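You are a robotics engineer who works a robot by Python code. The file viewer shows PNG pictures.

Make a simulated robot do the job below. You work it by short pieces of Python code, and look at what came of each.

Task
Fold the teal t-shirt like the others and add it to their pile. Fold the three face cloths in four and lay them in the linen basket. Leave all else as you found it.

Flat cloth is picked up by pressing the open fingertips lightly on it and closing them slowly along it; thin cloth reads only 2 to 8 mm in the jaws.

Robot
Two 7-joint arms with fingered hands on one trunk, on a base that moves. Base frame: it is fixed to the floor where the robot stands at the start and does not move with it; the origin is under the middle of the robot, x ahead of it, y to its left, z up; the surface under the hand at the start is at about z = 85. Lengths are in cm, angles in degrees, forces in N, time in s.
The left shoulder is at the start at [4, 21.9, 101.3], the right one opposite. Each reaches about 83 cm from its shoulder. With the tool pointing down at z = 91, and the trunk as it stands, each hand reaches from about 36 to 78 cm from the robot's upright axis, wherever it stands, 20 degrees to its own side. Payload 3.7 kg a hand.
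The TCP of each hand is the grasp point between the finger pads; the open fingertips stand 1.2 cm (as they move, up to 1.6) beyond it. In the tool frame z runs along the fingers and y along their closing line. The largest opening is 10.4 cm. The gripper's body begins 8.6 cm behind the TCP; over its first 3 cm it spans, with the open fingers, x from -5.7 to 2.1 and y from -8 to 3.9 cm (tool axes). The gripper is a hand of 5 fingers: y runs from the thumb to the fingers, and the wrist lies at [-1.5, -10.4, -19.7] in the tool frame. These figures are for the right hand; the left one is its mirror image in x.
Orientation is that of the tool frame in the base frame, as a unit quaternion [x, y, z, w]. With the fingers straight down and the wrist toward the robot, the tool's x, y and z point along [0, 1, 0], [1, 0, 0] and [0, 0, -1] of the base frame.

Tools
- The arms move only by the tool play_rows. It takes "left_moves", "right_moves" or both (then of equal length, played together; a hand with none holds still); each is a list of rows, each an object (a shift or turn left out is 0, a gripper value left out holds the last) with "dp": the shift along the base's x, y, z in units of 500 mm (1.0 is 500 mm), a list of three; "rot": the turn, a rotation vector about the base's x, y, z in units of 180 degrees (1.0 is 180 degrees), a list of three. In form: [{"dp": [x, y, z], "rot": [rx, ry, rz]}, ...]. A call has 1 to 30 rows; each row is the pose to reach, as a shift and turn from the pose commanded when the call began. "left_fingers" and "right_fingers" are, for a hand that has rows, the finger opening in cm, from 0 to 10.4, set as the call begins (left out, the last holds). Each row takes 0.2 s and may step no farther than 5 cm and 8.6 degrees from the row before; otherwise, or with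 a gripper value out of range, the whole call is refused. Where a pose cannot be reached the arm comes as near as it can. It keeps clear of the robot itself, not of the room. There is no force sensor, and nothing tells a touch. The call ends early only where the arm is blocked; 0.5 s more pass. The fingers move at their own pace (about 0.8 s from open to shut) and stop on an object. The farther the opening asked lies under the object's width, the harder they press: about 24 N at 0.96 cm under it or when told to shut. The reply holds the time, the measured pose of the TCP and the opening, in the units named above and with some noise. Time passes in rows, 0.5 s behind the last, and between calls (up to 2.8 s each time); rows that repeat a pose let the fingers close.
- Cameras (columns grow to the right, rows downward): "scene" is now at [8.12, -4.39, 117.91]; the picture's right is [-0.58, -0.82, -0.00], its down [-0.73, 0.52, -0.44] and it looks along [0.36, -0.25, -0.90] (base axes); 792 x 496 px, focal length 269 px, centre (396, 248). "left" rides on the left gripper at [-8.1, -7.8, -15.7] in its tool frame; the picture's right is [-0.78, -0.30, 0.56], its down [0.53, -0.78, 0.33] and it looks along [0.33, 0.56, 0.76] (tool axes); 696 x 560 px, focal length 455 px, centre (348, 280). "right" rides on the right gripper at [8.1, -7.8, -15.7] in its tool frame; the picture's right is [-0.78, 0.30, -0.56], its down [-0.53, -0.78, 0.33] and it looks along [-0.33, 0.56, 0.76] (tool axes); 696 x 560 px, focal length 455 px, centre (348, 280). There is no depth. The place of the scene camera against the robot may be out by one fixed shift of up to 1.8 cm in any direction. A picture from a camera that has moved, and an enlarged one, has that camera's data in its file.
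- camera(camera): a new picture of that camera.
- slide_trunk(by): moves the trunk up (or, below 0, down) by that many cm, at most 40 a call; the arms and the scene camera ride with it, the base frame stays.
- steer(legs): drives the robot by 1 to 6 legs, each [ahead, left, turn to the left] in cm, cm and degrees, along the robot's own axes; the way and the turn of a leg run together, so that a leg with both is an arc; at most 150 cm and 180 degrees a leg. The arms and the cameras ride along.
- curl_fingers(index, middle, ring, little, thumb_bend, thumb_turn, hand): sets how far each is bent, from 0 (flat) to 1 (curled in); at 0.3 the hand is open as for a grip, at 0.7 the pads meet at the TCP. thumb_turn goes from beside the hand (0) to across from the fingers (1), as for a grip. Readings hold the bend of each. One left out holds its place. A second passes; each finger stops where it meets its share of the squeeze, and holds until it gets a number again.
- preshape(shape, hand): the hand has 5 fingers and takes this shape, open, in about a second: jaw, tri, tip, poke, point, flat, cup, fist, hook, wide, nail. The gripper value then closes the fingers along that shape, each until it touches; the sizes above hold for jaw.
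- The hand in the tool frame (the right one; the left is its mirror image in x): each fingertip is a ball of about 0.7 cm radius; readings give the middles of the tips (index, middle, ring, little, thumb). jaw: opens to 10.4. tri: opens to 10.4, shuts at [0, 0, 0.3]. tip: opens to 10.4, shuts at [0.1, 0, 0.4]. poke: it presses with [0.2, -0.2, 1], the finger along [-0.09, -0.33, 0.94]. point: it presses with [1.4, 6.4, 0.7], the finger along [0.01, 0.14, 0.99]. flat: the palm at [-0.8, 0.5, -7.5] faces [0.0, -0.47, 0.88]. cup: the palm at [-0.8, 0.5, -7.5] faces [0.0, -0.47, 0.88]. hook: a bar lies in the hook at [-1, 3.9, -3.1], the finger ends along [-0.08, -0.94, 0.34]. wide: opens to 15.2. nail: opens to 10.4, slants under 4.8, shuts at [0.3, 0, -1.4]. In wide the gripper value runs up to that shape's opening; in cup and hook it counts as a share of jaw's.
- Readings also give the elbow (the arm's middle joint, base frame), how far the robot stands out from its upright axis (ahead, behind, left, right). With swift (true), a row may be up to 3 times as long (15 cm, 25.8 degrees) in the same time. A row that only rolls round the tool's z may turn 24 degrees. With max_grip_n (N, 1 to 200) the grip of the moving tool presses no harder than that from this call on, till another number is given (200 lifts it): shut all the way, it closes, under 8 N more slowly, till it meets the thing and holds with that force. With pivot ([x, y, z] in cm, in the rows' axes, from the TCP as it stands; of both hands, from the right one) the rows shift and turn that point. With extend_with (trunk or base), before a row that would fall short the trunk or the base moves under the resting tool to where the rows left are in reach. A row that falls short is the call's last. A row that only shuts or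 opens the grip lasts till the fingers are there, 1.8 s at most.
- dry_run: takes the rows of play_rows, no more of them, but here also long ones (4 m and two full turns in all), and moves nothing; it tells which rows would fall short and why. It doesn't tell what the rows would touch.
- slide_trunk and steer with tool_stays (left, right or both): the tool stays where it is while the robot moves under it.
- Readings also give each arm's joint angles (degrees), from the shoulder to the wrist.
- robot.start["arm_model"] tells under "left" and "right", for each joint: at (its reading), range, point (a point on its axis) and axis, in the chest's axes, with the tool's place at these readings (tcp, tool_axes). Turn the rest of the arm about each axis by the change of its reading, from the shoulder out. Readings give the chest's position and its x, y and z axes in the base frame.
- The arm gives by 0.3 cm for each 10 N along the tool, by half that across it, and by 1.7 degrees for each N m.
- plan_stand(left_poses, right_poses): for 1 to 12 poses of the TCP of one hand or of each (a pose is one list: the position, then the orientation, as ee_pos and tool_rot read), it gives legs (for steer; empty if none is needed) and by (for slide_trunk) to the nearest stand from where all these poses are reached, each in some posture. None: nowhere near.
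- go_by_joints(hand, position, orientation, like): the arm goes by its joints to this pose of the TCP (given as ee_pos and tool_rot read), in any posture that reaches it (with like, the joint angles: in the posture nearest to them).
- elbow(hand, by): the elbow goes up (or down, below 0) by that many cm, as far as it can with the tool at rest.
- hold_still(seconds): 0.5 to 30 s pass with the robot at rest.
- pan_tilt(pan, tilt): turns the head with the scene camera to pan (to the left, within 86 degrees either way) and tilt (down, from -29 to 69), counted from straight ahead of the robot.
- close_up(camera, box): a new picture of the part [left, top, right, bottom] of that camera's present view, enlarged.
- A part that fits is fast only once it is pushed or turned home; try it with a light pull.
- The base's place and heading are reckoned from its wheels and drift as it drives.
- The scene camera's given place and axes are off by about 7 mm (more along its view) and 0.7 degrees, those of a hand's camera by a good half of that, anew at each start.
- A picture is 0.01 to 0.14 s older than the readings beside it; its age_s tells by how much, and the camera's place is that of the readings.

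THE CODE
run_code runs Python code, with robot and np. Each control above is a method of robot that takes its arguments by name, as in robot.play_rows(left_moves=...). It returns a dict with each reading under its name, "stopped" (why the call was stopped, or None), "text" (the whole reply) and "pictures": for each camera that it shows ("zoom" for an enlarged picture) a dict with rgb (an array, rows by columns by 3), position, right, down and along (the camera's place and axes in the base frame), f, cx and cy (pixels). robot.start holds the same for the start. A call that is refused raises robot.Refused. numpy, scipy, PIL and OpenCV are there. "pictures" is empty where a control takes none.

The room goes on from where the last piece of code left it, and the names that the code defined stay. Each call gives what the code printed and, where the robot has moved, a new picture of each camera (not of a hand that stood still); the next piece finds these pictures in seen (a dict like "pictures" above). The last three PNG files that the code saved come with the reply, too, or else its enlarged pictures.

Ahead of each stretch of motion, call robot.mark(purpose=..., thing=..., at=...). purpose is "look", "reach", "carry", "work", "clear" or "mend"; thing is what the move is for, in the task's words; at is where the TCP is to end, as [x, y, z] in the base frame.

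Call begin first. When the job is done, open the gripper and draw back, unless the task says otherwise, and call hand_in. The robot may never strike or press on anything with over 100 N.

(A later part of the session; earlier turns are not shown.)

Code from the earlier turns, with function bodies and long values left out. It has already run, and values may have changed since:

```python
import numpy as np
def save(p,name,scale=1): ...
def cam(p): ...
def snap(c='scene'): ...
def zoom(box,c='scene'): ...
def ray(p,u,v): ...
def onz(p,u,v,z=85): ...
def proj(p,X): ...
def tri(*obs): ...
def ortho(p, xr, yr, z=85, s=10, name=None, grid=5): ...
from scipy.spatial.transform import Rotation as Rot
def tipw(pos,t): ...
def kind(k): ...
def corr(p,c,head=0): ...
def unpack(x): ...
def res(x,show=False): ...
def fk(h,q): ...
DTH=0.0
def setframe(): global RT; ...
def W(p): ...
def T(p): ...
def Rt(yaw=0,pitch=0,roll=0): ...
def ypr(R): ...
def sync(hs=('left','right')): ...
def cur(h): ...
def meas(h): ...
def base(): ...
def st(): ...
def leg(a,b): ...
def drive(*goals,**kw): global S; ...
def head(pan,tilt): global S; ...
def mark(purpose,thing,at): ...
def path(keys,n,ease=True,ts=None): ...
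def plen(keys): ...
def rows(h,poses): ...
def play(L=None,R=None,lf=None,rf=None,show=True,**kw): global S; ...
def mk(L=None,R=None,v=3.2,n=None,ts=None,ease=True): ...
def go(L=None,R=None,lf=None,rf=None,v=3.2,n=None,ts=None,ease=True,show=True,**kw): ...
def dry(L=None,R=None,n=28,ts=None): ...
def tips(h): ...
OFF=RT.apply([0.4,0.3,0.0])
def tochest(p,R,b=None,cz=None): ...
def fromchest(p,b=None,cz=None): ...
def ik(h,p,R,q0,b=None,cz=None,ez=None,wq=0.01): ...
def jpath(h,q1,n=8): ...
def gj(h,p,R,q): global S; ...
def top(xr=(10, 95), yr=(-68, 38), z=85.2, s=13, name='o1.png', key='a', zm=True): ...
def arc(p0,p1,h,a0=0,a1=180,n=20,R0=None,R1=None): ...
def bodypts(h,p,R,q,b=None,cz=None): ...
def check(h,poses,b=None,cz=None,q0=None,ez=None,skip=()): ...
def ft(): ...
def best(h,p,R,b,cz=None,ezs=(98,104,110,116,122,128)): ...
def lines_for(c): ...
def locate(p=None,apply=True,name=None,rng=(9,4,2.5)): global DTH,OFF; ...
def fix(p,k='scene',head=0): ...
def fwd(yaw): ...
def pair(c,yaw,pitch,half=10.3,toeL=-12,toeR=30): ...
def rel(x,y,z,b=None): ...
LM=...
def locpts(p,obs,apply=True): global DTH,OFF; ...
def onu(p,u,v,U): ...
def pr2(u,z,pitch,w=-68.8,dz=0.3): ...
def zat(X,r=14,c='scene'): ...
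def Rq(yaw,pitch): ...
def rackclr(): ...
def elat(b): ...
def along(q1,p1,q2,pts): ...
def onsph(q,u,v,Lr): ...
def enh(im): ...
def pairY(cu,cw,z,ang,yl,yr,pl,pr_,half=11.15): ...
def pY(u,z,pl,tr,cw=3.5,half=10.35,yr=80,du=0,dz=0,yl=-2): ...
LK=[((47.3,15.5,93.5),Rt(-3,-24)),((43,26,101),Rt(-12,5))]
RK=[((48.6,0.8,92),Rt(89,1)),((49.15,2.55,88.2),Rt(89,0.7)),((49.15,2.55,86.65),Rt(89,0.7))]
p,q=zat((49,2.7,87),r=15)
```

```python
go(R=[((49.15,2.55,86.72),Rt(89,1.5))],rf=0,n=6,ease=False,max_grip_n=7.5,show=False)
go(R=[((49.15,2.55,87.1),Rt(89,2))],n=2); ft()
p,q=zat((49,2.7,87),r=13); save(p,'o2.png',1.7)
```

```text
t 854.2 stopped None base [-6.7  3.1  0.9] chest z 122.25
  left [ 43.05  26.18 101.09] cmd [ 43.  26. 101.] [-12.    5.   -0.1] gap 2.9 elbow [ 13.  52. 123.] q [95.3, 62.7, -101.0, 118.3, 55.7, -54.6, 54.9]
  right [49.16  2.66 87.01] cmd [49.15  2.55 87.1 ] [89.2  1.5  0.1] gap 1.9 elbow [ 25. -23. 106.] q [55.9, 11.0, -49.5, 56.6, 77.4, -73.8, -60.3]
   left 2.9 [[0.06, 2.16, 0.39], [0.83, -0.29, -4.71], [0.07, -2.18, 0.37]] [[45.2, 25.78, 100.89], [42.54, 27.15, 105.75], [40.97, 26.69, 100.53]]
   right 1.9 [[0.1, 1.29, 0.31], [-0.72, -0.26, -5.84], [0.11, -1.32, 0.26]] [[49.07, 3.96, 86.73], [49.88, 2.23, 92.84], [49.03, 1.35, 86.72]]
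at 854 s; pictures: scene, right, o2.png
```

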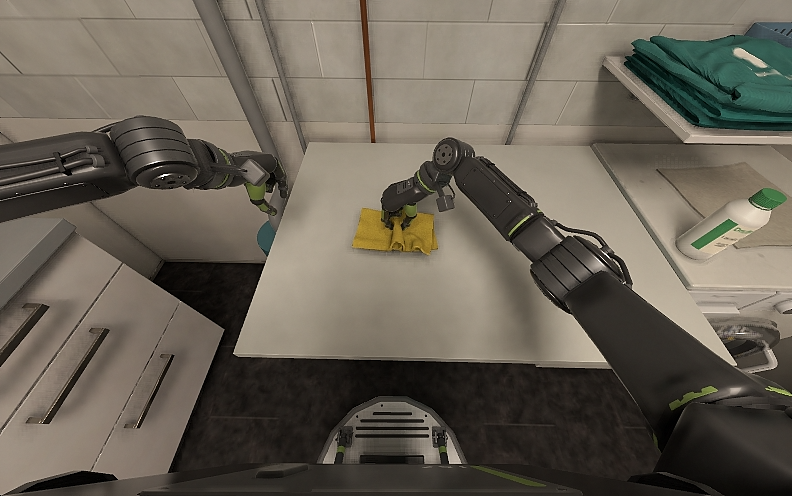

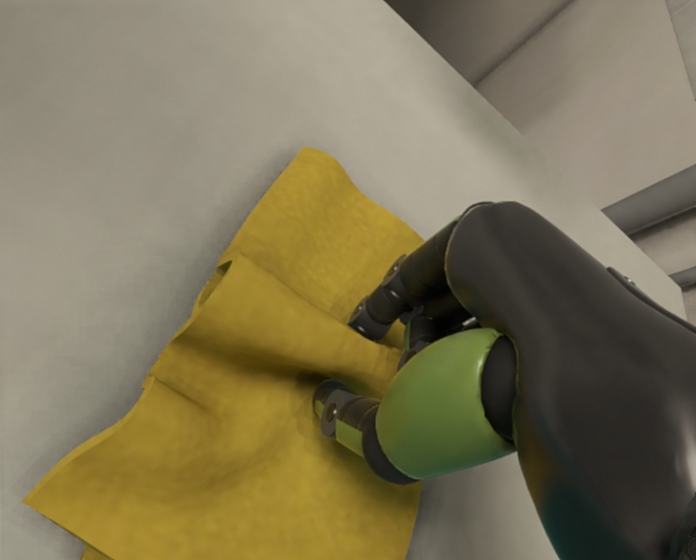

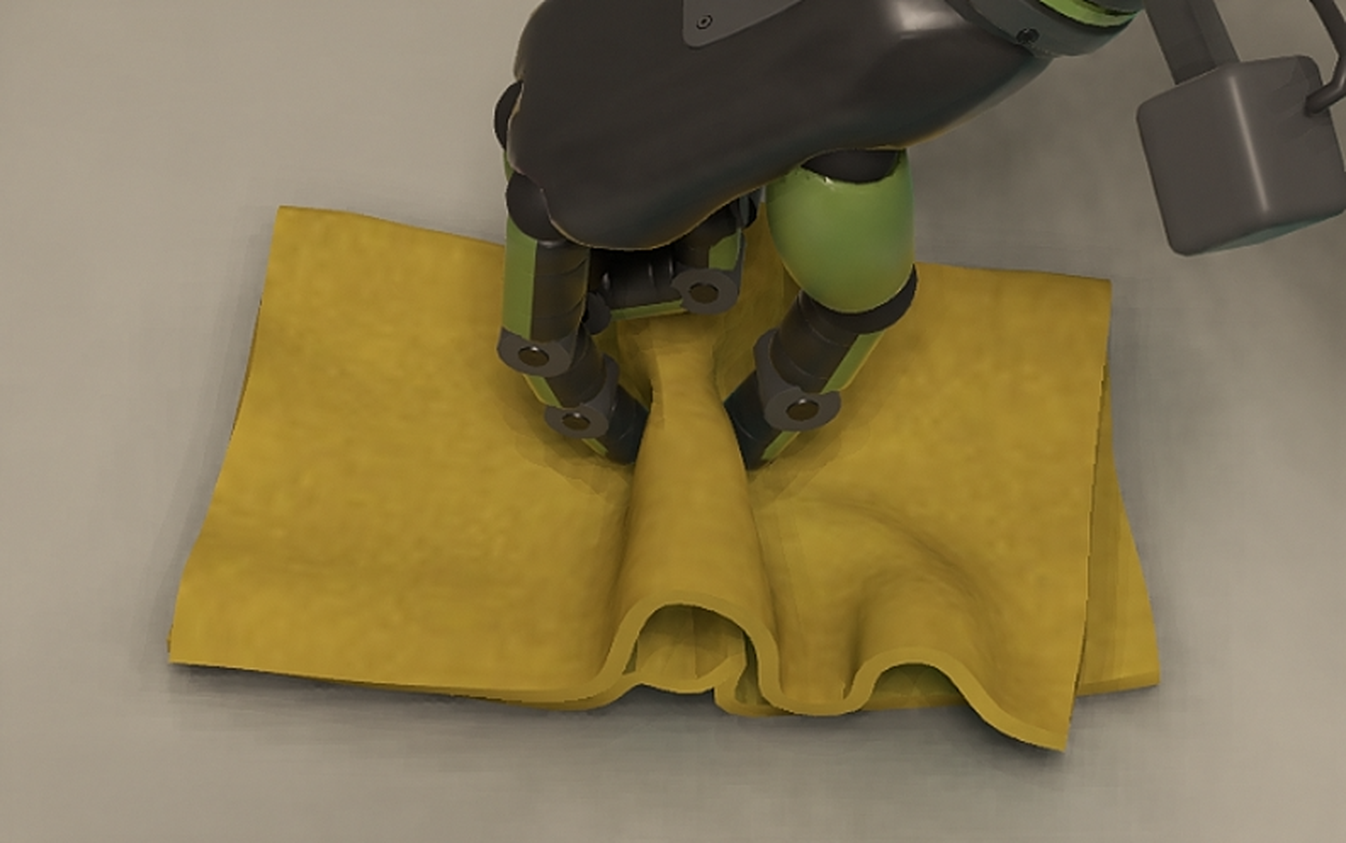

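```python
mark('work','yellow face cloth',(48,-2,103))
go(R=[((49.15,2.55,90),Rt(89,2)),((48.8,1.5,97),Rt(86,3)),((48,-2,103),Rt(74,5))],n=10,max_grip_n=8.5); ft()
p,q=zat((48,-2,98),r=13); save(p,'o2.png',1.5)
pl,ql=zat((48,-2,98),r=13,c='left') if False else (None,None)
```

```text
t 856.7 stopped None base [-6.7  3.1  0.9] chest z 122.22
  left [ 43.05  26.17 101.09] cmd [ 43.  26. 101.] [-12.    5.   -0.1] gap 2.9 elbow [ 13.  52. 124.] q [95.4, 62.8, -101.0, 118.3, 55.8, -54.6, 54.8]
  right [ 47.94  -1.93 102.88] cmd [ 48.  -2. 103.] [74.1  4.6  0.2] gap 1.23 elbow [ 25. -30. 109.] q [61.4, 24.2, -42.7, 83.4, 78.1, -81.3, -29.6]
   left 2.9 [[0.06, 2.16, 0.39], [0.83, -0.29, -4.71], [0.07, -2.18, 0.37]] [[45.2, 25.77, 100.89], [42.53, 27.14, 105.75], [40.97, 26.68, 100.53]]
   right 1.23 [[0.13, 1.19, 0.4], [-0.72, -0.26, -5.84], [-0.06, -1.16, 0.19]] [[48.15, -0.73, 102.58], [48.46, -2.84, 108.68], [47.69, -3.05, 102.6]]
at 858 s; pictures: scene, right, o2.png
```

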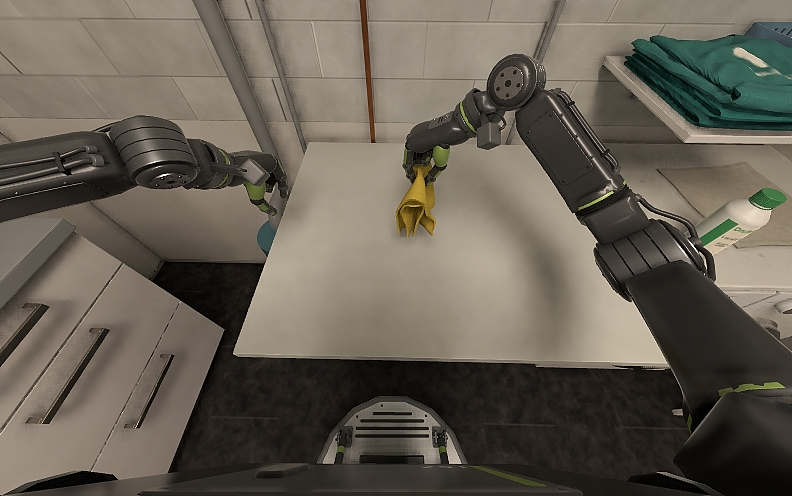

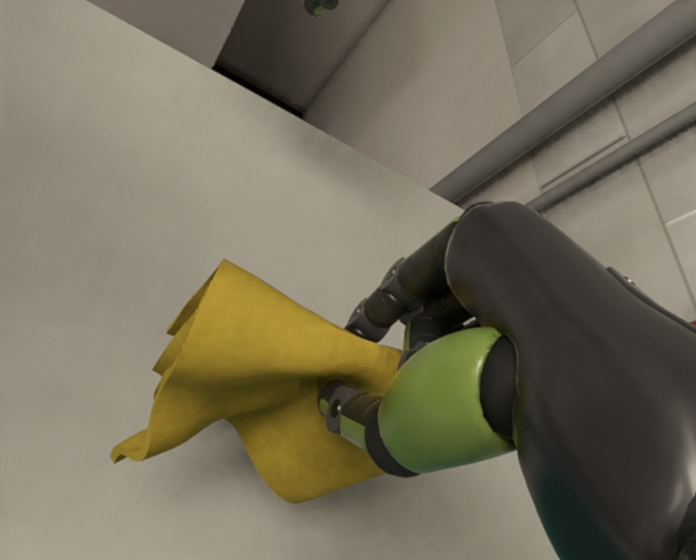

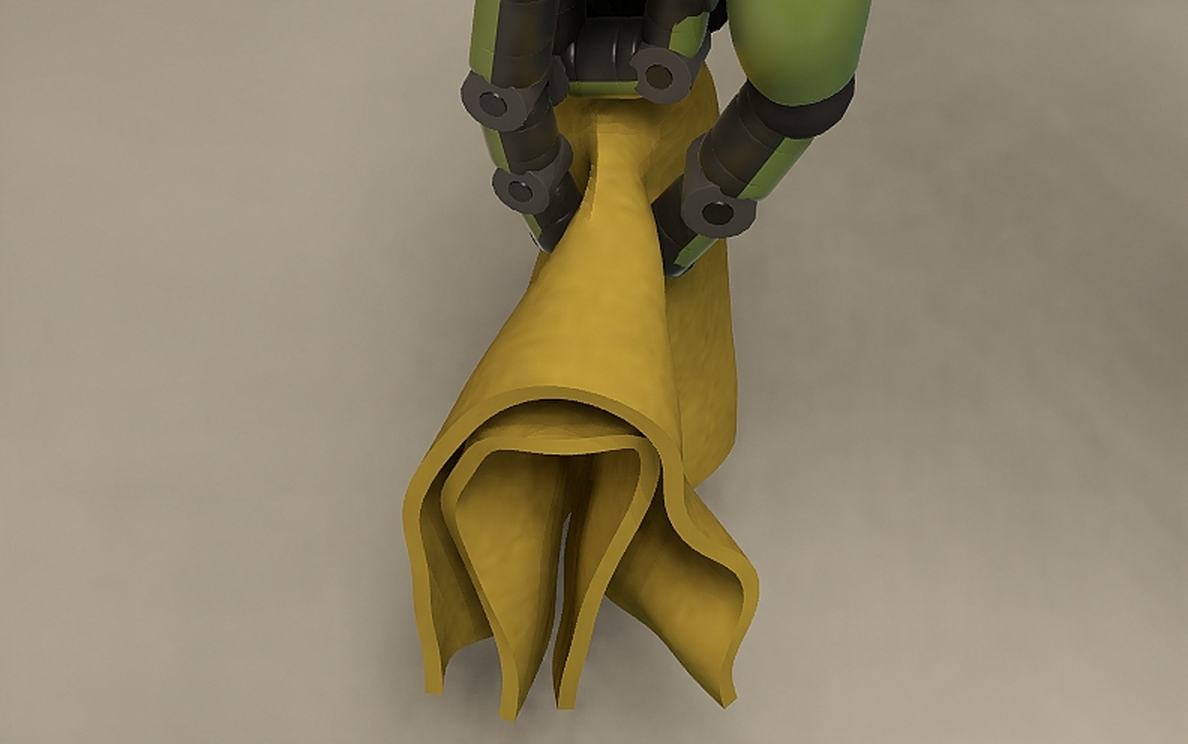

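```python
p=snap();q=fix(p);pz=zoom([300,380,490,480]);qz=fix(pz);save(pz,'o1.png',1.5)
b=base()
for z in (8,15,22,30):
    print(z,[np.round(Rot.from_euler('z',-b[2],degrees=True).apply(onz(q,u,v,z)-[b[0],b[1],0])[:2],1).tolist() for u,v in [(393,397),(378,398),(352,409),(331,432),(318,462),(410,399),(438,412),(456,435),(467,462)]])
p0=robot.start['pictures']['scene']
o,d=OFF.copy(),DTH
OFF=np.zeros(3);DTH=0;setframe();q0=fix(p0)
print('foot',[np.round(onz(q0,412.5,243,z),1) for z in (0,3)],'washer bottom',np.round(onz(q0,440,238,0),1),'rack foot',np.round(onz(q0,533,197,0),1))
OFF,DTH=o,d;setframe();print(base())
```

```text
8 [[27.3, -0.2], [26.9, 6.2], [22.7, 16.9], [14.8, 24.5], [5.3, 28.1], [26.5, -7.5], [21.9, -19.0], [14.1, -25.5], [5.7, -28.6]]
15 [[26.5, -0.3], [26.1, 5.8], [22.2, 15.9], [14.6, 23.1], [5.7, 26.5], [25.8, -7.2], [21.4, -18.1], [14.0, -24.2], [6.0, -27.2]]
22 [[25.7, -0.4], [25.2, 5.3], [21.6, 14.9], [14.5, 21.7], [6.1, 25.0], [25.1, -6.9], [20.9, -17.1], [13.9, -23.0], [6.3, -25.8]]
30 [[24.8, -0.4], [24.3, 5.0], [21.0, 13.8], [14.3, 20.1], [6.4, 23.1], [24.2, -6.4], [20.2, -16.1], [13.7, -21.5], [6.8, -24.1]]
foot [array([ 44. , -54.6,   0. ]), array([ 43. , -53.4,   3. ])] washer bottom [ 36.5 -66.2   0. ] rack foot [  18.3 -119.7    0. ]
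[-6.65672101  3.05368645  0.9161747 ]
at 858 s; pictures: o1.png
```

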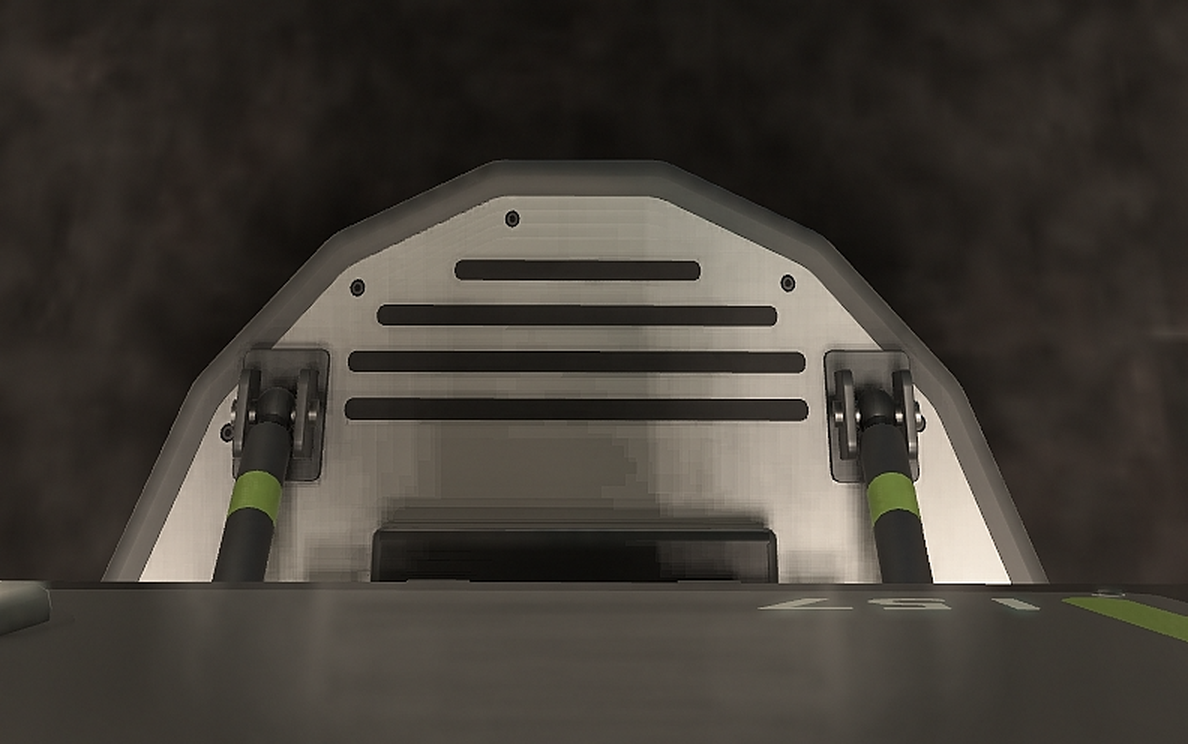

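```python
BY=(1.0,-80.5,28)
tgt=np.array([62.5,-95.0,120.7]); r_=Rot.from_euler('z',-BY[2],degrees=True).apply(tgt-[BY[0],BY[1],0]);print(r_)
b=base()
RK=[((46,-14,111),Rt(35,12)),(rel(*r_),Rt(-26+b[2],21))]
RK=[(np.array(a,float),b_) for a,b_ in RK]
qq=check('right',RK)
dry(R=RK,n=16)
w=-94.4
check('right',[(np.array(p),Rt(0,pi)) for p,pi in [(tgt,21),((70,w,121),16),((74.3,w,120.6),10),((77.2,w,117.6),5),((79.2,w,114.9),4),((81.5,w,113.6),6),((84,w,113.3),11),((86,w,113.9),16)]],b=BY,cz=122.3,q0=qq)
# swept path of the hand during the drive
g1=(-11,-64,12)
for a,g in ((b,g1),(g1,BY)):
    lg=leg(a,g);print(lg)
    for s in (0.25,0.5,0.75,1):
        n=50;x=np.array(a,float)
        for i in range(int(n*s)):
            th=np.radians(x[2]+lg[2]/n/2);x+=[(lg[0]*np.cos(th)-lg[1]*np.sin(th))/n,(lg[0]*np.sin(th)+lg[1]*np.cos(th))/n,lg[2]/n]
        print(np.round(x,1),np.round(rel(*r_,x),1))
```

```text
[ 47.4939393  -41.67524121 120.7       ]
right [ 46. -14. 111.] [35. 12.  0.] q [53, 41, -27, 110, 62, -83, 10] err 0.0 lim 32 el [19, -39, 109] (np.float64(18.2), 'elbow', 'table')
right [ 41.5 -37.9 120.7] [-25.1  21.   -0. ] q [50, 61, -10, 121, 39, -104, 43] err 0.0 lim 11 el [11, -46, 114] (np.float64(18.7), 'fing', 'pile')
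every row is in reach
right fingertips at the last pose, as now bent (base frame): [[47.1, -32.4, 120.7], [43.4, -32.2, 126.0], [42.6, -33.7, 126.6], [41.8, -34.7, 127.0], [44.9, -32.0, 120.1]]
right [ 62.5 -95.  120.7] [ 0. 21.  0.] q [51, 60, -11, 121, 37, -106, 45] err 0.0 lim 9 el [40, -116, 114] (np.float64(10.4), 'upper', 'rack')
right [ 70.  -94.4 121. ] [ 0. 16.  0.] q [63, 53, -19, 100, 33, -101, 34] err 0.0 lim 14 el [43, -111, 115] (np.float64(8.5), 'fing', 'bfront')
right [ 74.3 -94.4 120.6] [ 0. 10.  0.] q [71, 48, -23, 83, 32, -98, 27] err 0.0 lim 17 el [44, -108, 117] (np.float64(8.8), 'fing', 'bfront')
right [ 77.2 -94.4 117.6] [0. 5. 0.] q [74, 45, -25, 70, 32, -94, 23] err 0.0 lim 21 el [45, -106, 118] (np.float64(7.4), 'thumbbase', 'bfront')
right [ 79.2 -94.4 114.9] [0. 4. 0.] q [73, 43, -26, 64, 31, -89, 21] err 0.0 lim 26 el [45, -106, 117] (np.float64(4.7), 'thumbbase', 'bfront')
right [ 81.5 -94.4 113.6] [0. 6. 0.] q [73, 42, -27, 59, 30, -83, 20] err 0.0 lim 32 el [45, -105, 117] (np.float64(3.6), 'thumbbase', 'bfront')
right [ 84.  -94.4 113.3] [ 0. 11.  0.] q [73, 41, -27, 56, 28, -76, 20] err 0.0 lim 39 el [45, -104, 117] (np.float64(3.3), 'fing', 'bback')
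right [ 86.  -94.4 113.9] [ 0. 16.  0.] q [73, 40, -27, 54, 26, -69, 20] err 0.0 lim 46 el [46, -104, 117] (np.float64(2.2), 'fing', 'wall')
[-11.88, -66.24, 11.08]
[ -8.9 -12.9   3.6] [ 41.1 -51.6 120.7]
[-10.5 -30.4   6.5] [ 41.4 -66.4 120.7]
[-11.1 -46.5   9.1] [ 42.4 -80.1 120.7]
[-11. -64.  12.] [ 44.1 -94.9 120.7]
[5.65, -19.67, 16.0]
[ -8.5 -68.3  15.8] [ 48.5 -95.4 120.7]
[ -5.6 -72.7  20. ] [ 53.3 -95.6 120.7]
[ -2.6 -76.5  23.8] [ 57.7 -95.5 120.7]
[  1.  -80.5  28. ] [ 62.5 -95.  120.7]
at 858 s; pictures: scene
```

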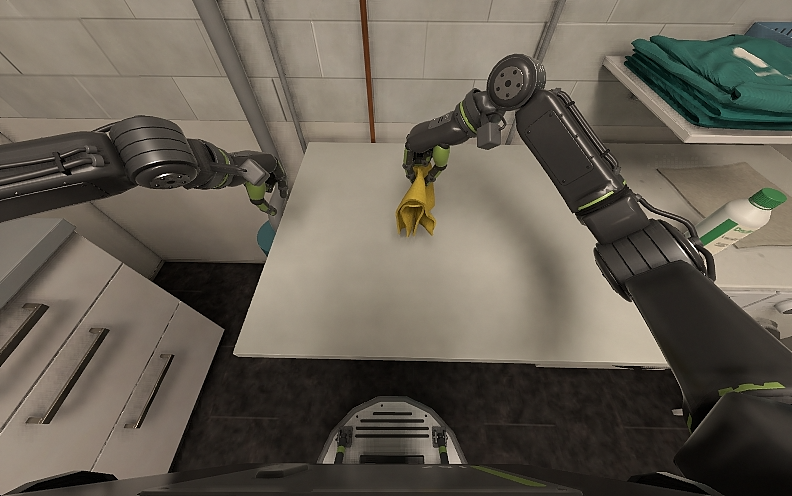

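```python
BY=(1.3,-82.5,22)
tgt=np.array([62.3,-95.5,120.7]); r_=Rot.from_euler('z',-BY[2],degrees=True).apply(tgt-[BY[0],BY[1],0]);print(r_)
RK=[((47,-13,111),Rt(35,12)),(rel(*r_),Rt(-20+b[2],22))]
RK=[(np.array(a,float),b_) for a,b_ in RK]
qq=check('right',RK)
check('right',[(np.array(p),Rt(0,pi)) for p,pi in [(tgt,21),((74.3,w,120.6),10),((79.2,w,114.9),4),((81.5,w,113.6),6),((84,w,113.3),11),((86,w,113.9),16)]],b=BY,cz=122.3,q0=qq)
mark('carry','yellow face cloth',(84,w,113.3))
go(R=RK,n=17,max_grip_n=7); ft()
g1=(-11.5,-70,10)
for a,g in ((b,g1),(g1,BY)):
    lg=leg(a,g);print(lg)
    for s in (0.25,0.5,0.75,1):
        n=50;x=np.array(a,float)
        for i in range(int(n*s)):
            th=np.radians(x[2]+lg[2]/n/2);x+=[(lg[0]*np.cos(th)-lg[1]*np.sin(th))/n,(lg[0]*np.sin(th)+lg[1]*np.cos(th))/n,lg[2]/n]
        print(np.round(x,1),np.round(rel(*r_,x),1),elat(x))
p,q=zat(RK[-1][0]-[0,0,4],r=13); save(p,'o2.png',1.5)
```

```text
[ 51.68832941 -34.90439231 120.7       ]
right [ 47. -13. 111.] [35. 12.  0.] q [55, 39, -28, 108, 61, -83, 10] err 0.0 lim 32 el [20, -38, 109] (np.float64(18.3), 'elbow', 'table')
right [ 45.6 -31.  120.7] [-19.1  22.    0. ] q [59, 50, -20, 118, 33, -105, 43] err 0.0 lim 10 el [17, -42, 113] (np.float64(21.1), 'fing', 'pile')
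right [ 62.3 -95.5 120.7] [ 0. 21.  0.] q [60, 49, -22, 118, 32, -107, 44] err 0.0 lim 8 el [40, -116, 114] (np.float64(9.0), 'upper', 'rack')
right [ 74.3 -94.4 120.6] [ 0. 10.  0.] q [76, 37, -29, 77, 29, -96, 28] err 0.0 lim 19 el [44, -109, 118] (np.float64(8.8), 'fing', 'bfront')
right [ 79.2 -94.4 114.9] [0. 4. 0.] q [78, 32, -31, 57, 29, -86, 22] err 0.0 lim 29 el [44, -106, 119] (np.float64(4.7), 'thumbbase', 'bfront')
right [ 81.5 -94.4 113.6] [0. 6. 0.] q [79, 31, -32, 50, 28, -80, 21] err 0.0 lim 35 el [45, -105, 119] (np.float64(3.6), 'thumbbase', 'bfront')
right [ 84.  -94.4 113.3] [ 0. 11.  0.] q [79, 30, -32, 47, 26, -72, 20] err 0.0 lim 43 el [45, -105, 119] (np.float64(3.3), 'fing', 'bback')
right [ 86.  -94.4 113.9] [ 0. 16.  0.] q [79, 29, -33, 44, 24, -65, 21] err 0.0 lim 42 el [45, -104, 119] (np.float64(2.2), 'fing', 'wall')
t 861.7 stopped None base [-6.7  3.1  0.9] chest z 122.22
  left [ 43.11  26.05 101.07] cmd [ 43.  26. 101.] [-12.    5.   -0.1] gap 2.9 elbow [ 13.  52. 124.] q [95.3, 62.7, -101.0, 118.1, 55.8, -54.5, 54.8]
  right [ 45.6  -30.94 120.52] cmd [ 45.58 -31.02 120.7 ] [-18.8  21.8  -0.1] gap 0.92 elbow [ 16. -44. 115.] q [62.7, 55.3, -26.4, 119.1, 37.3, -102.3, 47.5]
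   left 2.9 [[0.06, 2.16, 0.39], [0.83, -0.29, -4.71], [0.07, -2.18, 0.37]] [[45.26, 25.65, 100.87], [42.6, 27.02, 105.73], [41.03, 26.56, 100.51]]
   right 0.92 [[0.24, 0.95, 0.29], [-0.72, -0.26, -5.84], [-0.59, -1.05, 0.25]] [[46.61, -31.04, 120.6], [43.09, -30.84, 125.85], [44.57, -31.22, 119.9]]
[-11.78, -72.34, 9.08]
[ -8.9 -14.4   3.1] [ 44.6 -46.5 120.7] [ 15.4 -60.6 115.2]
[-10.5 -33.4   5.5] [ 44.2 -63.2 120.7] [ 15.6 -78.6 115.2]
[-11.4 -50.9   7.6] [ 44.5 -78.7 120.7] [ 16.5 -95.1 115.2]
[-11.5 -70.   10. ] [ 45.5 -95.4 120.7] [  18.1 -113.   115.2]
[8.87, -15.57, 12.0]
[ -8.7 -73.2  12.9] [ 49.5 -95.7 120.7] [  23.1 -114.7  115.2]
[ -5.4 -76.6  16. ] [ 53.9 -95.9 120.7] [  28.5 -116.2  115.2]
[ -2.3 -79.5  18.9] [ 57.9 -95.8 120.7] [  33.6 -117.4  115.2]
[  1.3 -82.5  22. ] [ 62.3 -95.5 120.7] [  39.2 -118.4  115.2]
at 862 s; pictures: scene, right, o2.png
```

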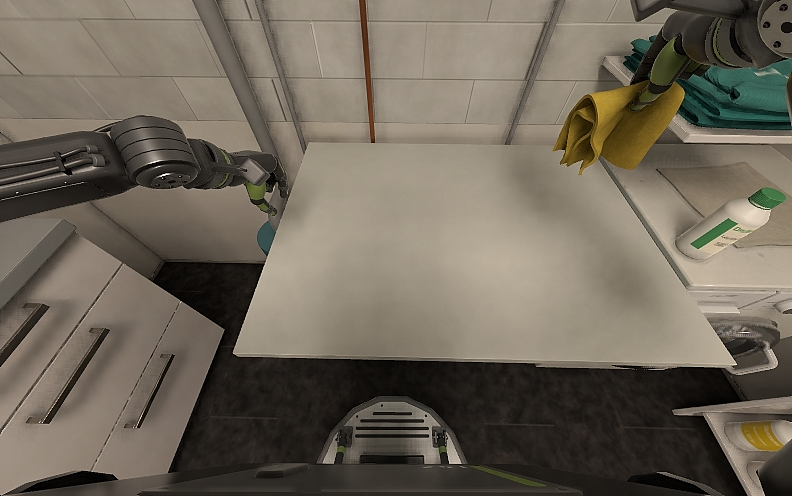

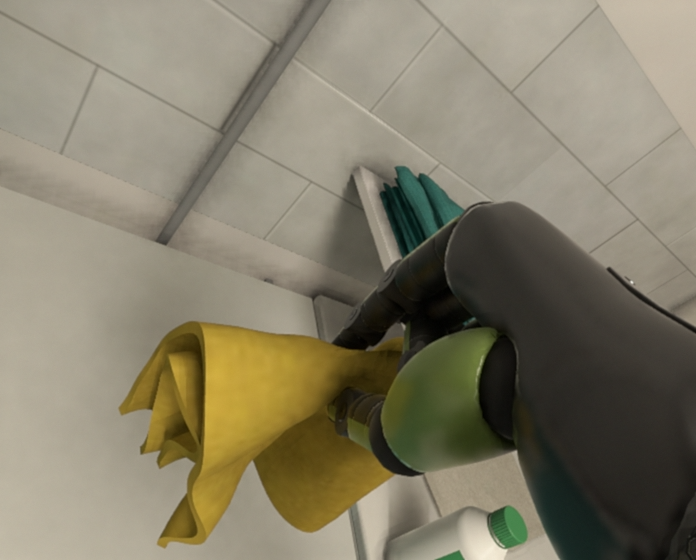

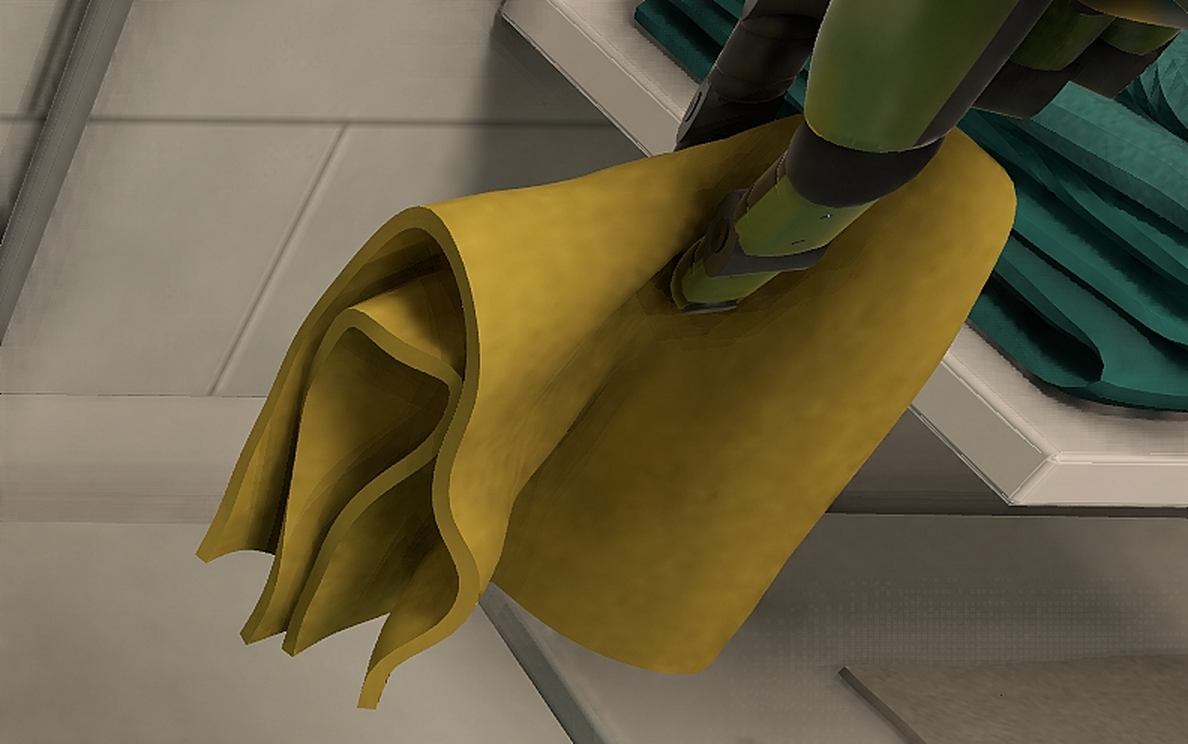

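```python
pc,Rc=cur('right')
go(R=[(pc+[0.2,0,0.2],Rc)],n=1,max_grip_n=5,show=False)
S=robot.elbow(hand='right',by=-8); sync(); st(); ft()
for x in [(-11.5,-70,10),(-8.7,-73.2,12.9),(-5.4,-76.6,16),BY]: print(elat(x))
```

```text
t 863.9 stopped None base [-6.7  3.1  0.9] chest z 122.28
  left [ 43.15  26.15 100.92] cmd [ 43.15  26.15 100.92] [-12.    5.   -0.1] gap 2.9 elbow [ 12.  53. 123.] q [95.2, 62.7, -101.1, 118.2, 55.6, -54.4, 54.9]
  right [ 45.77 -30.8  120.72] cmd [ 45.77 -30.8  120.72] [-18.8  21.7   0.1] gap 0.73 elbow [ 21. -35. 108.] q [54.3, 30.7, -3.2, 118.8, 15.0, -114.4, 21.9]
   left 2.9 [[0.06, 2.16, 0.39], [0.83, -0.29, -4.71], [0.07, -2.18, 0.37]] [[45.3, 25.76, 100.72], [42.63, 27.12, 105.58], [41.07, 26.67, 100.36]]
   right 0.73 [[0.26, 1.02, 0.33], [-0.83, -0.34, -5.65], [-0.64, -1.2, 0.28]] [[46.86, -30.9, 120.79], [43.22, -30.83, 125.84], [44.6, -31.08, 120.01]]
[  22.2 -103.   108. ]
[  26.6 -104.5  108. ]
[  31.6 -105.9  108. ]
[  41.1 -107.8  108. ]
at 864 s; pictures: scene
```

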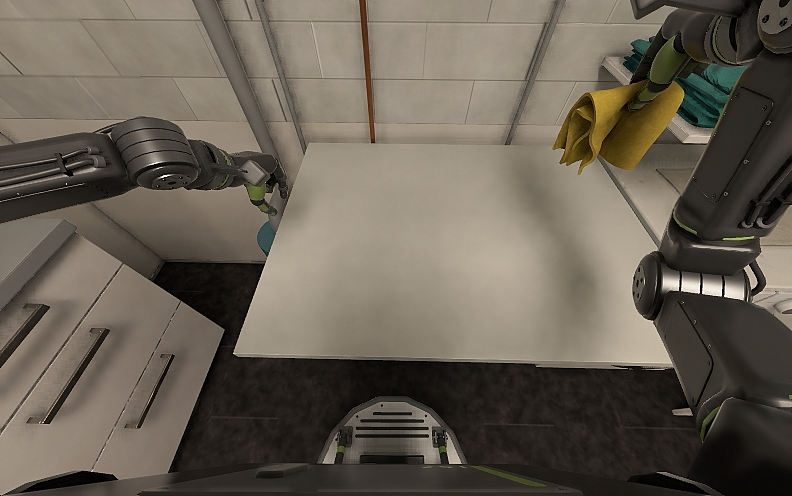

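```python
mark('carry','yellow face cloth',(84,-94.4,113.3))
drive(g1,BY)
head(-26,36)
ft(); rackclr()
pz=zoom([170,140,620,300]); save(pz,'o1.png',2); qz=fix(pz)
for k in ('sfl','sflt','sfr','bfr','bfl','bbl','bbr'): print(k,np.round(proj(qz,LM[k])*2,1))
```

```text
[[-11.78, -72.34, 9.08], [8.87, -15.57, 12.0]]
t 870.3 stopped None base [  1.8 -81.5  22.5] chest z 122.2
  left [ 39.47 -41.67 101.04] cmd [ 39.47 -41.67 101.04] [9.4 4.9 0.2] gap 2.9 elbow [  2. -28. 124.] q [95.2, 62.7, -101.1, 118.4, 55.2, -54.6, 55.2]
  right [ 62.77 -93.72 120.81] cmd [ 62.77 -93.72 120.81] [ 2.5 21.7  0. ] gap 0.74 elbow [  41. -106.  108.] q [54.3, 30.9, -3.4, 118.8, 15.0, -114.4, 22.1]
   left 2.9 [[0.06, 2.16, 0.39], [0.83, -0.29, -4.71], [0.07, -2.18, 0.37]] [[41.38, -41.31, 100.81], [38.4, -41.02, 105.68], [37.11, -42.0, 100.45]]
   right 0.74 [[0.07, 1.13, 0.44], [-0.83, -0.34, -5.65], [-0.32, -1.18, 0.31]] [[63.81, -93.57, 120.81], [60.23, -94.61, 125.92], [61.64, -94.05, 120.07]]
upper arm axis to rack corner 18.6 elbow [  41.2 -106.   108. ]
sfl [195.4 703.2]
sflt [186.1 679.8]
sfr [779.5 681.1]
bfr [1555.1  367.4]
bfl [794.8 382.7]
bbl [778.5 286.8]
bbr [1397.4  278.4]
at 872 s; pictures: scene, right, left, o1.png
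```

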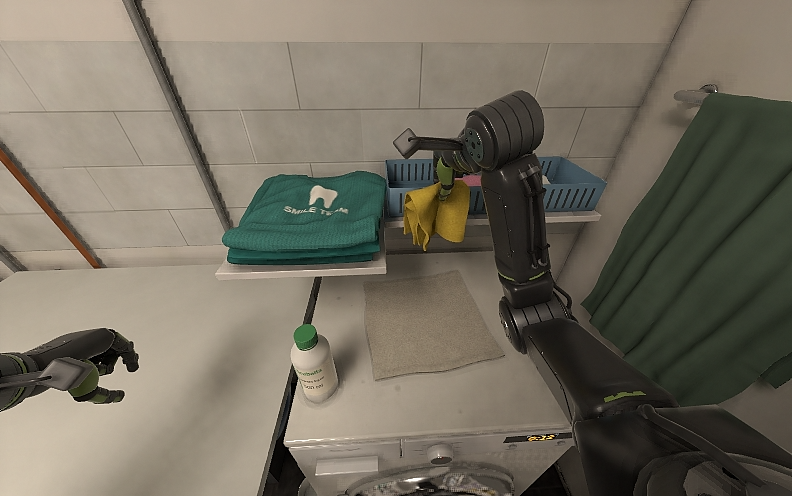

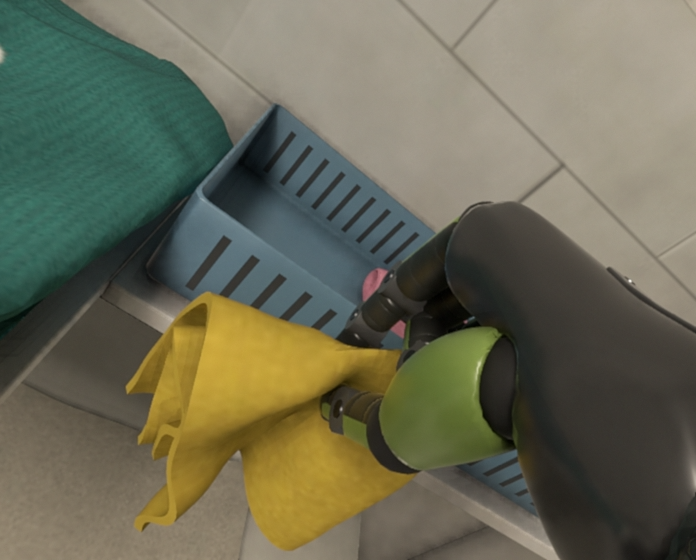

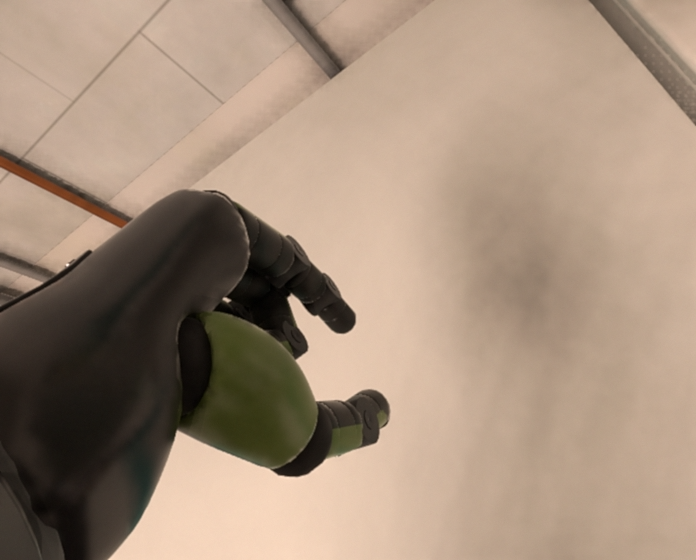

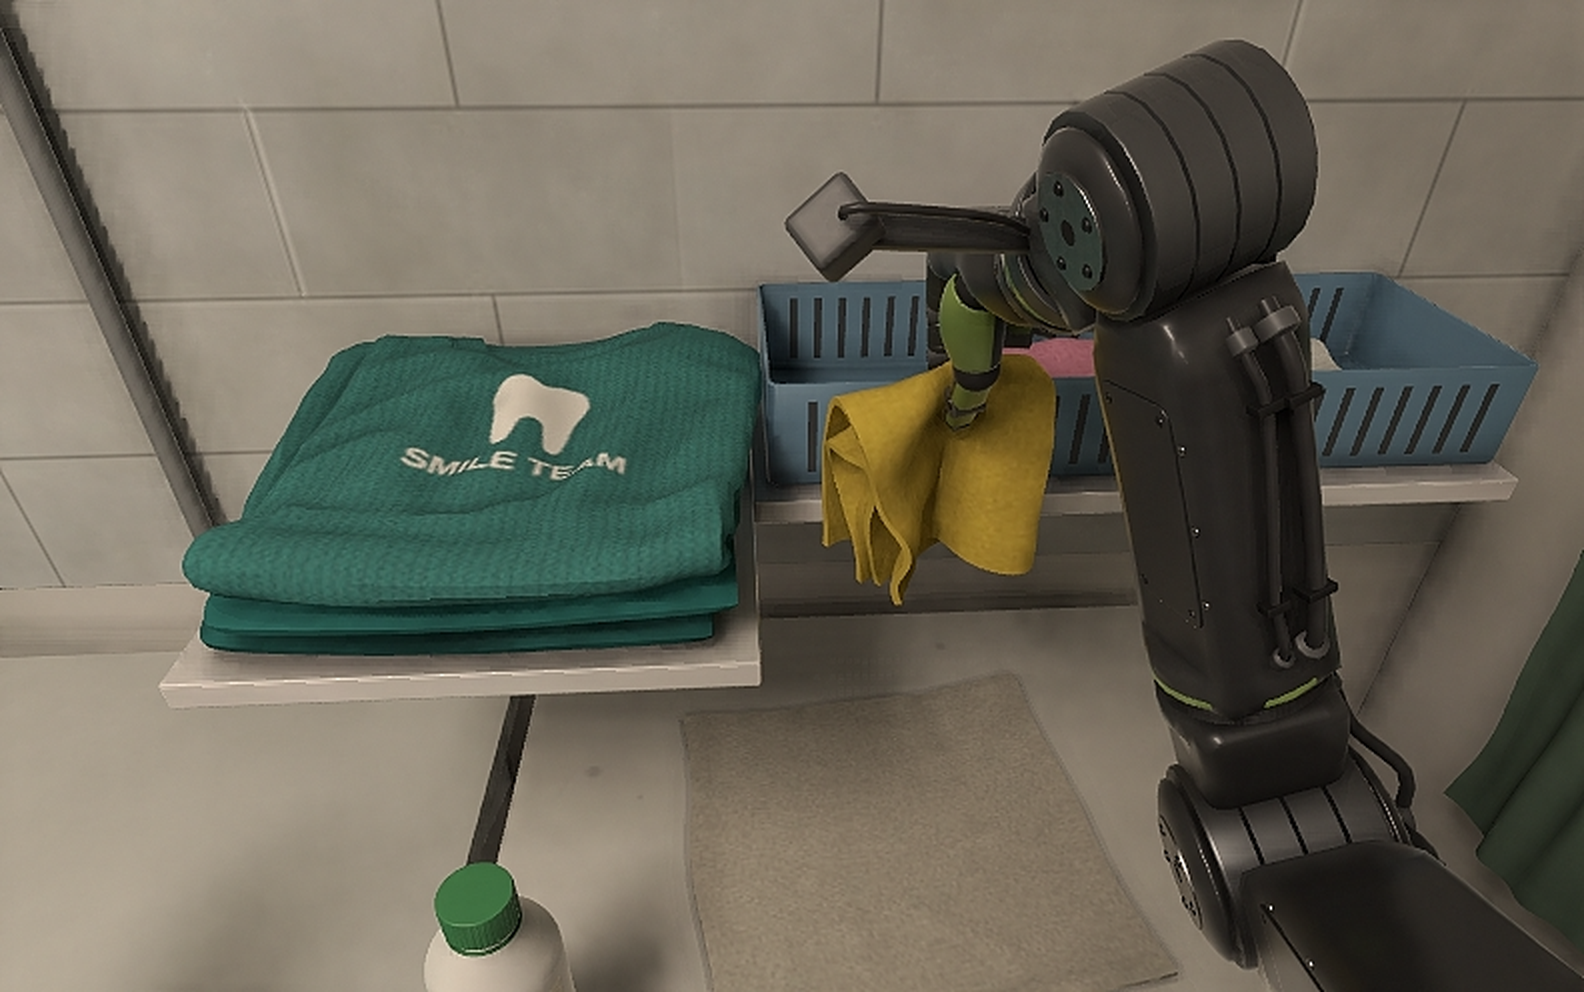

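```python
locpts(pz,{'sfl':(171/2,708/2),'sflt':(160/2,685/2),'sfr':(760/2,684/2),'bfr':(1537/2,364/2),'bbl':(758/2,284/2),'bbr':(1378/2,273/2)},apply=True)
sync(); st()
qr=fix(snap('right'),'right'); ortho(qr,(66,95),(-112,-80),z=111.5,s=24,name='o1.png',grid=2)
qz=fix(pz)
# width of the hanging cloth
def onuu(q,px,py,u):
    d=np.array(q['along'])+(px-q['cx'])/q['f']*np.array(q['right'])+(py-q['cy'])/q['f']*np.array(q['down']);c=np.array(q['position']);return np.round(c+d*(u-c[0])/d[0],1)
for nm,px,u in [('far corner',(824,544),65),('near corner',(898,603),60.5),('fold side bottom',(1033,572),62),('fold side top',(1053,390),63),('open top',(835,397),63)]: print(nm,onuu(qz,px[0]/2,px[1]/2,u))
print(tri((qz,898/2,603/2),(qr,137,528)),tri((qz,824/2,544/2),(qr,127,390)),tri((qz,835/2,397/2),(qr,207,293)))
```

```text
shift [-0.22  1.14  0.51] res [-0.1  0.4  0.5  0.1 -0.3 -0.5 -1.9  0.8  1.4  1.7  0.1  2.1]
base now [  1.9 -82.2  22. ]
t 871.9 stopped None base [  1.9 -82.2  22. ] chest z 122.44
  left [ 39.69 -42.69 101.01] cmd [ 39.69 -42.69 101.01] [8.9 5.  0. ] gap 2.9 elbow [  2. -29. 123.] q [95.1, 62.7, -101.1, 118.4, 55.2, -54.6, 55.2]
  right [ 62.6  -94.86 120.8 ] cmd [ 62.6  -94.86 120.8 ] [ 2.1 21.8 -0.2] gap 0.74 elbow [  41. -107.  108.] q [54.3, 30.9, -3.5, 118.8, 15.0, -114.4, 22.1]
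far corner [ 65.  -88.7 109.7]
near corner [ 60.5 -92.7 108.2]
fold side bottom [  62.  -101.2  109. ]
fold side top [  63.  -100.9  120.5]
open top [ 63.  -88.9 120.5]
(array([ 59.2, -92.3, 109.2]), [0.14, 0.14]) (array([ 64.6, -88.5, 109.9]), [0.07, 0.07]) (array([ 62.4, -88.5, 120.8]), [0.26, 0.26])
at 872 s; pictures: o1.png
```

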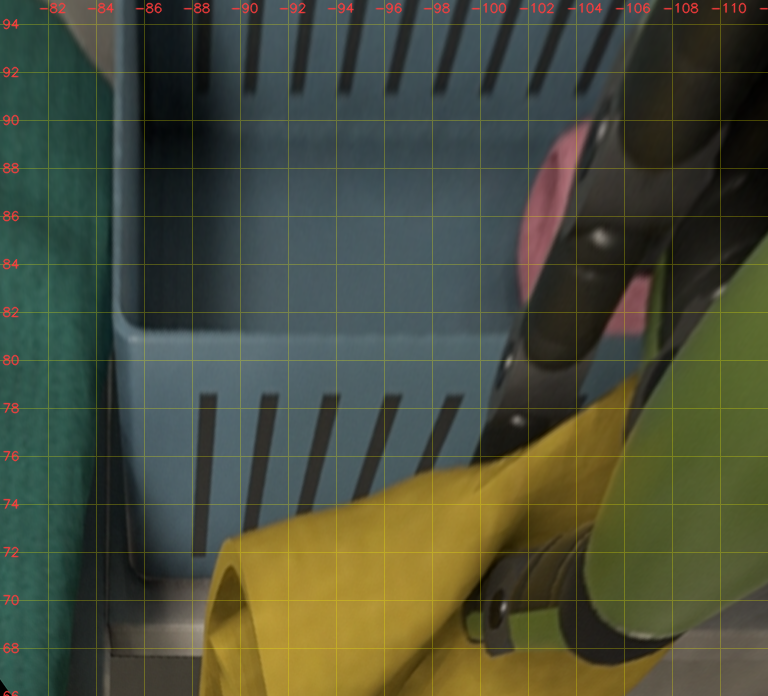

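```python
w=-94.4
K=[((70,w,121),Rt(0,17)),((74.3,w,120.6),Rt(-1,10)),((77.4,w,117.6),Rt(-1,5)),((79.6,w,114.9),Rt(-1,3)),((82,w,113.6),Rt(-1,5)),((85.0,w,113.3),Rt(-1,10))]
K=[(np.array(a,float),b_) for a,b_ in K]
check('right',K); dry(R=K,n=21,ts=[0,5,9.5,14,17.5,20.5,24.5])
```

```text
right [ 70.  -94.4 121. ] [ 0. 17.  0.] q [62, 29, -8, 98, 12, -106, 20] err 0.0 lim 9 el [43, -105, 111] (np.float64(8.6), 'fing', 'bfront')
right [ 74.3 -94.4 120.6] [-1. 10.  0.] q [70, 27, -10, 79, 12, -102, 17] err 0.0 lim 13 el [45, -103, 115] (np.float64(8.8), 'fing', 'bfront')
right [ 77.4 -94.4 117.6] [-1.  5.  0.] q [74, 25, -11, 65, 12, -97, 15] err 0.0 lim 18 el [45, -102, 116] (np.float64(7.4), 'thumbbase', 'bfront')
right [ 79.6 -94.4 114.9] [-1.  3.  0.] q [75, 24, -12, 56, 12, -91, 14] err 0.0 lim 24 el [45, -102, 117] (np.float64(4.8), 'thumbbase', 'bfront')
right [ 82.  -94.4 113.6] [-1.  5.  0.] q [76, 23, -12, 49, 11, -83, 13] err 0.0 lim 32 el [45, -101, 117] (np.float64(3.9), 'thumbbase', 'bfront')
right [ 85.  -94.4 113.3] [-1. 10.  0.] q [78, 23, -13, 43, 10, -73, 13] err 0.0 lim 41 el [45, -101, 118] (np.float64(2.3), 'fing', 'bback')
every row is in reach
right fingertips at the last pose, as now bent (base frame): [[97.4, -81.2, 113.1], [95.1, -82.4, 118.9], [95.0, -84.1, 119.5], [94.9, -85.3, 120.0], [95.1, -81.8, 112.8]]
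at 872 s; pictures: scene
```

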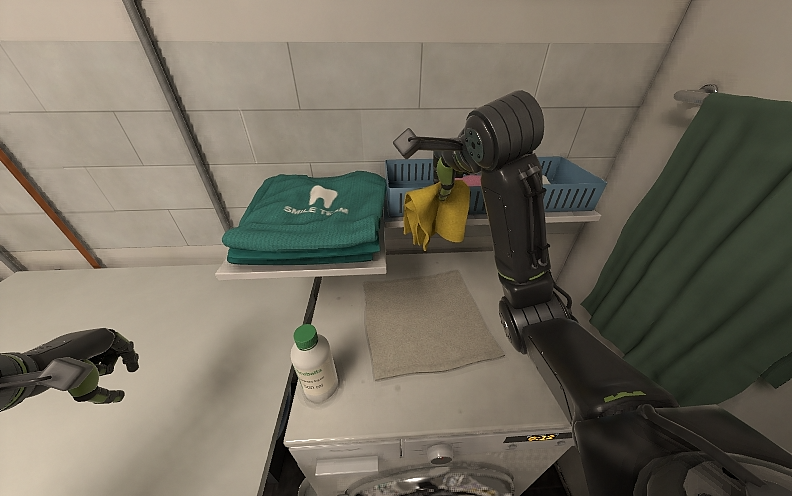

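```python
K=[((69.5,w,121),Rt(0,17)),((73.7,w,120.6),Rt(-1,10)),((76.7,w,117.6),Rt(-1,5)),((78.9,w,114.9),Rt(-1,3)),((81.3,w,113.6),Rt(-1,5)),((84.2,w,113.3),Rt(-1,10))]
K=[(np.array(a,float),b_) for a,b_ in K]
mark('carry','yellow face cloth',K[-1][0])
go(R=K,n=21,ts=[0,5,9.5,14,17.5,20.5,24.5]); ft()
qr=fix(snap('right'),'right'); ortho(qr,(66,95),(-112,-80),z=112,s=24,name='o1.png',grid=2)
p2=zoom([380,140,500,225]); save(p2,'o2.png',1.5)
```

```text
t 876.6 stopped None base [  1.9 -82.2  22. ] chest z 122.44
  left [ 39.68 -42.69 101.01] cmd [ 39.69 -42.69 101.01] [8.9 5.  0. ] gap 2.9 elbow [  2. -29. 123.] q [95.2, 62.7, -101.1, 118.5, 55.2, -54.6, 55.3]
  right [ 84.16 -94.49 113.38] cmd [ 84.2 -94.4 113.3] [-1.1 10.  -0. ] gap 0.74 elbow [  45. -101.  117.] q [76.0, 23.4, -12.6, 47.4, 10.0, -76.3, 12.9]
   left 2.9 [[0.06, 2.16, 0.39], [0.83, -0.29, -4.71], [0.07, -2.18, 0.37]] [[41.83, -42.29, 100.81], [38.86, -41.97, 105.68], [37.55, -42.95, 100.45]]
   right 0.74 [[0.07, 1.13, 0.44], [-0.83, -0.34, -5.65], [-0.32, -1.18, 0.31]] [[85.35, -94.44, 113.14], [82.82, -95.29, 118.89], [83.04, -94.79, 112.87]]
at 877 s; pictures: scene, right, o1.png, o2.png
```

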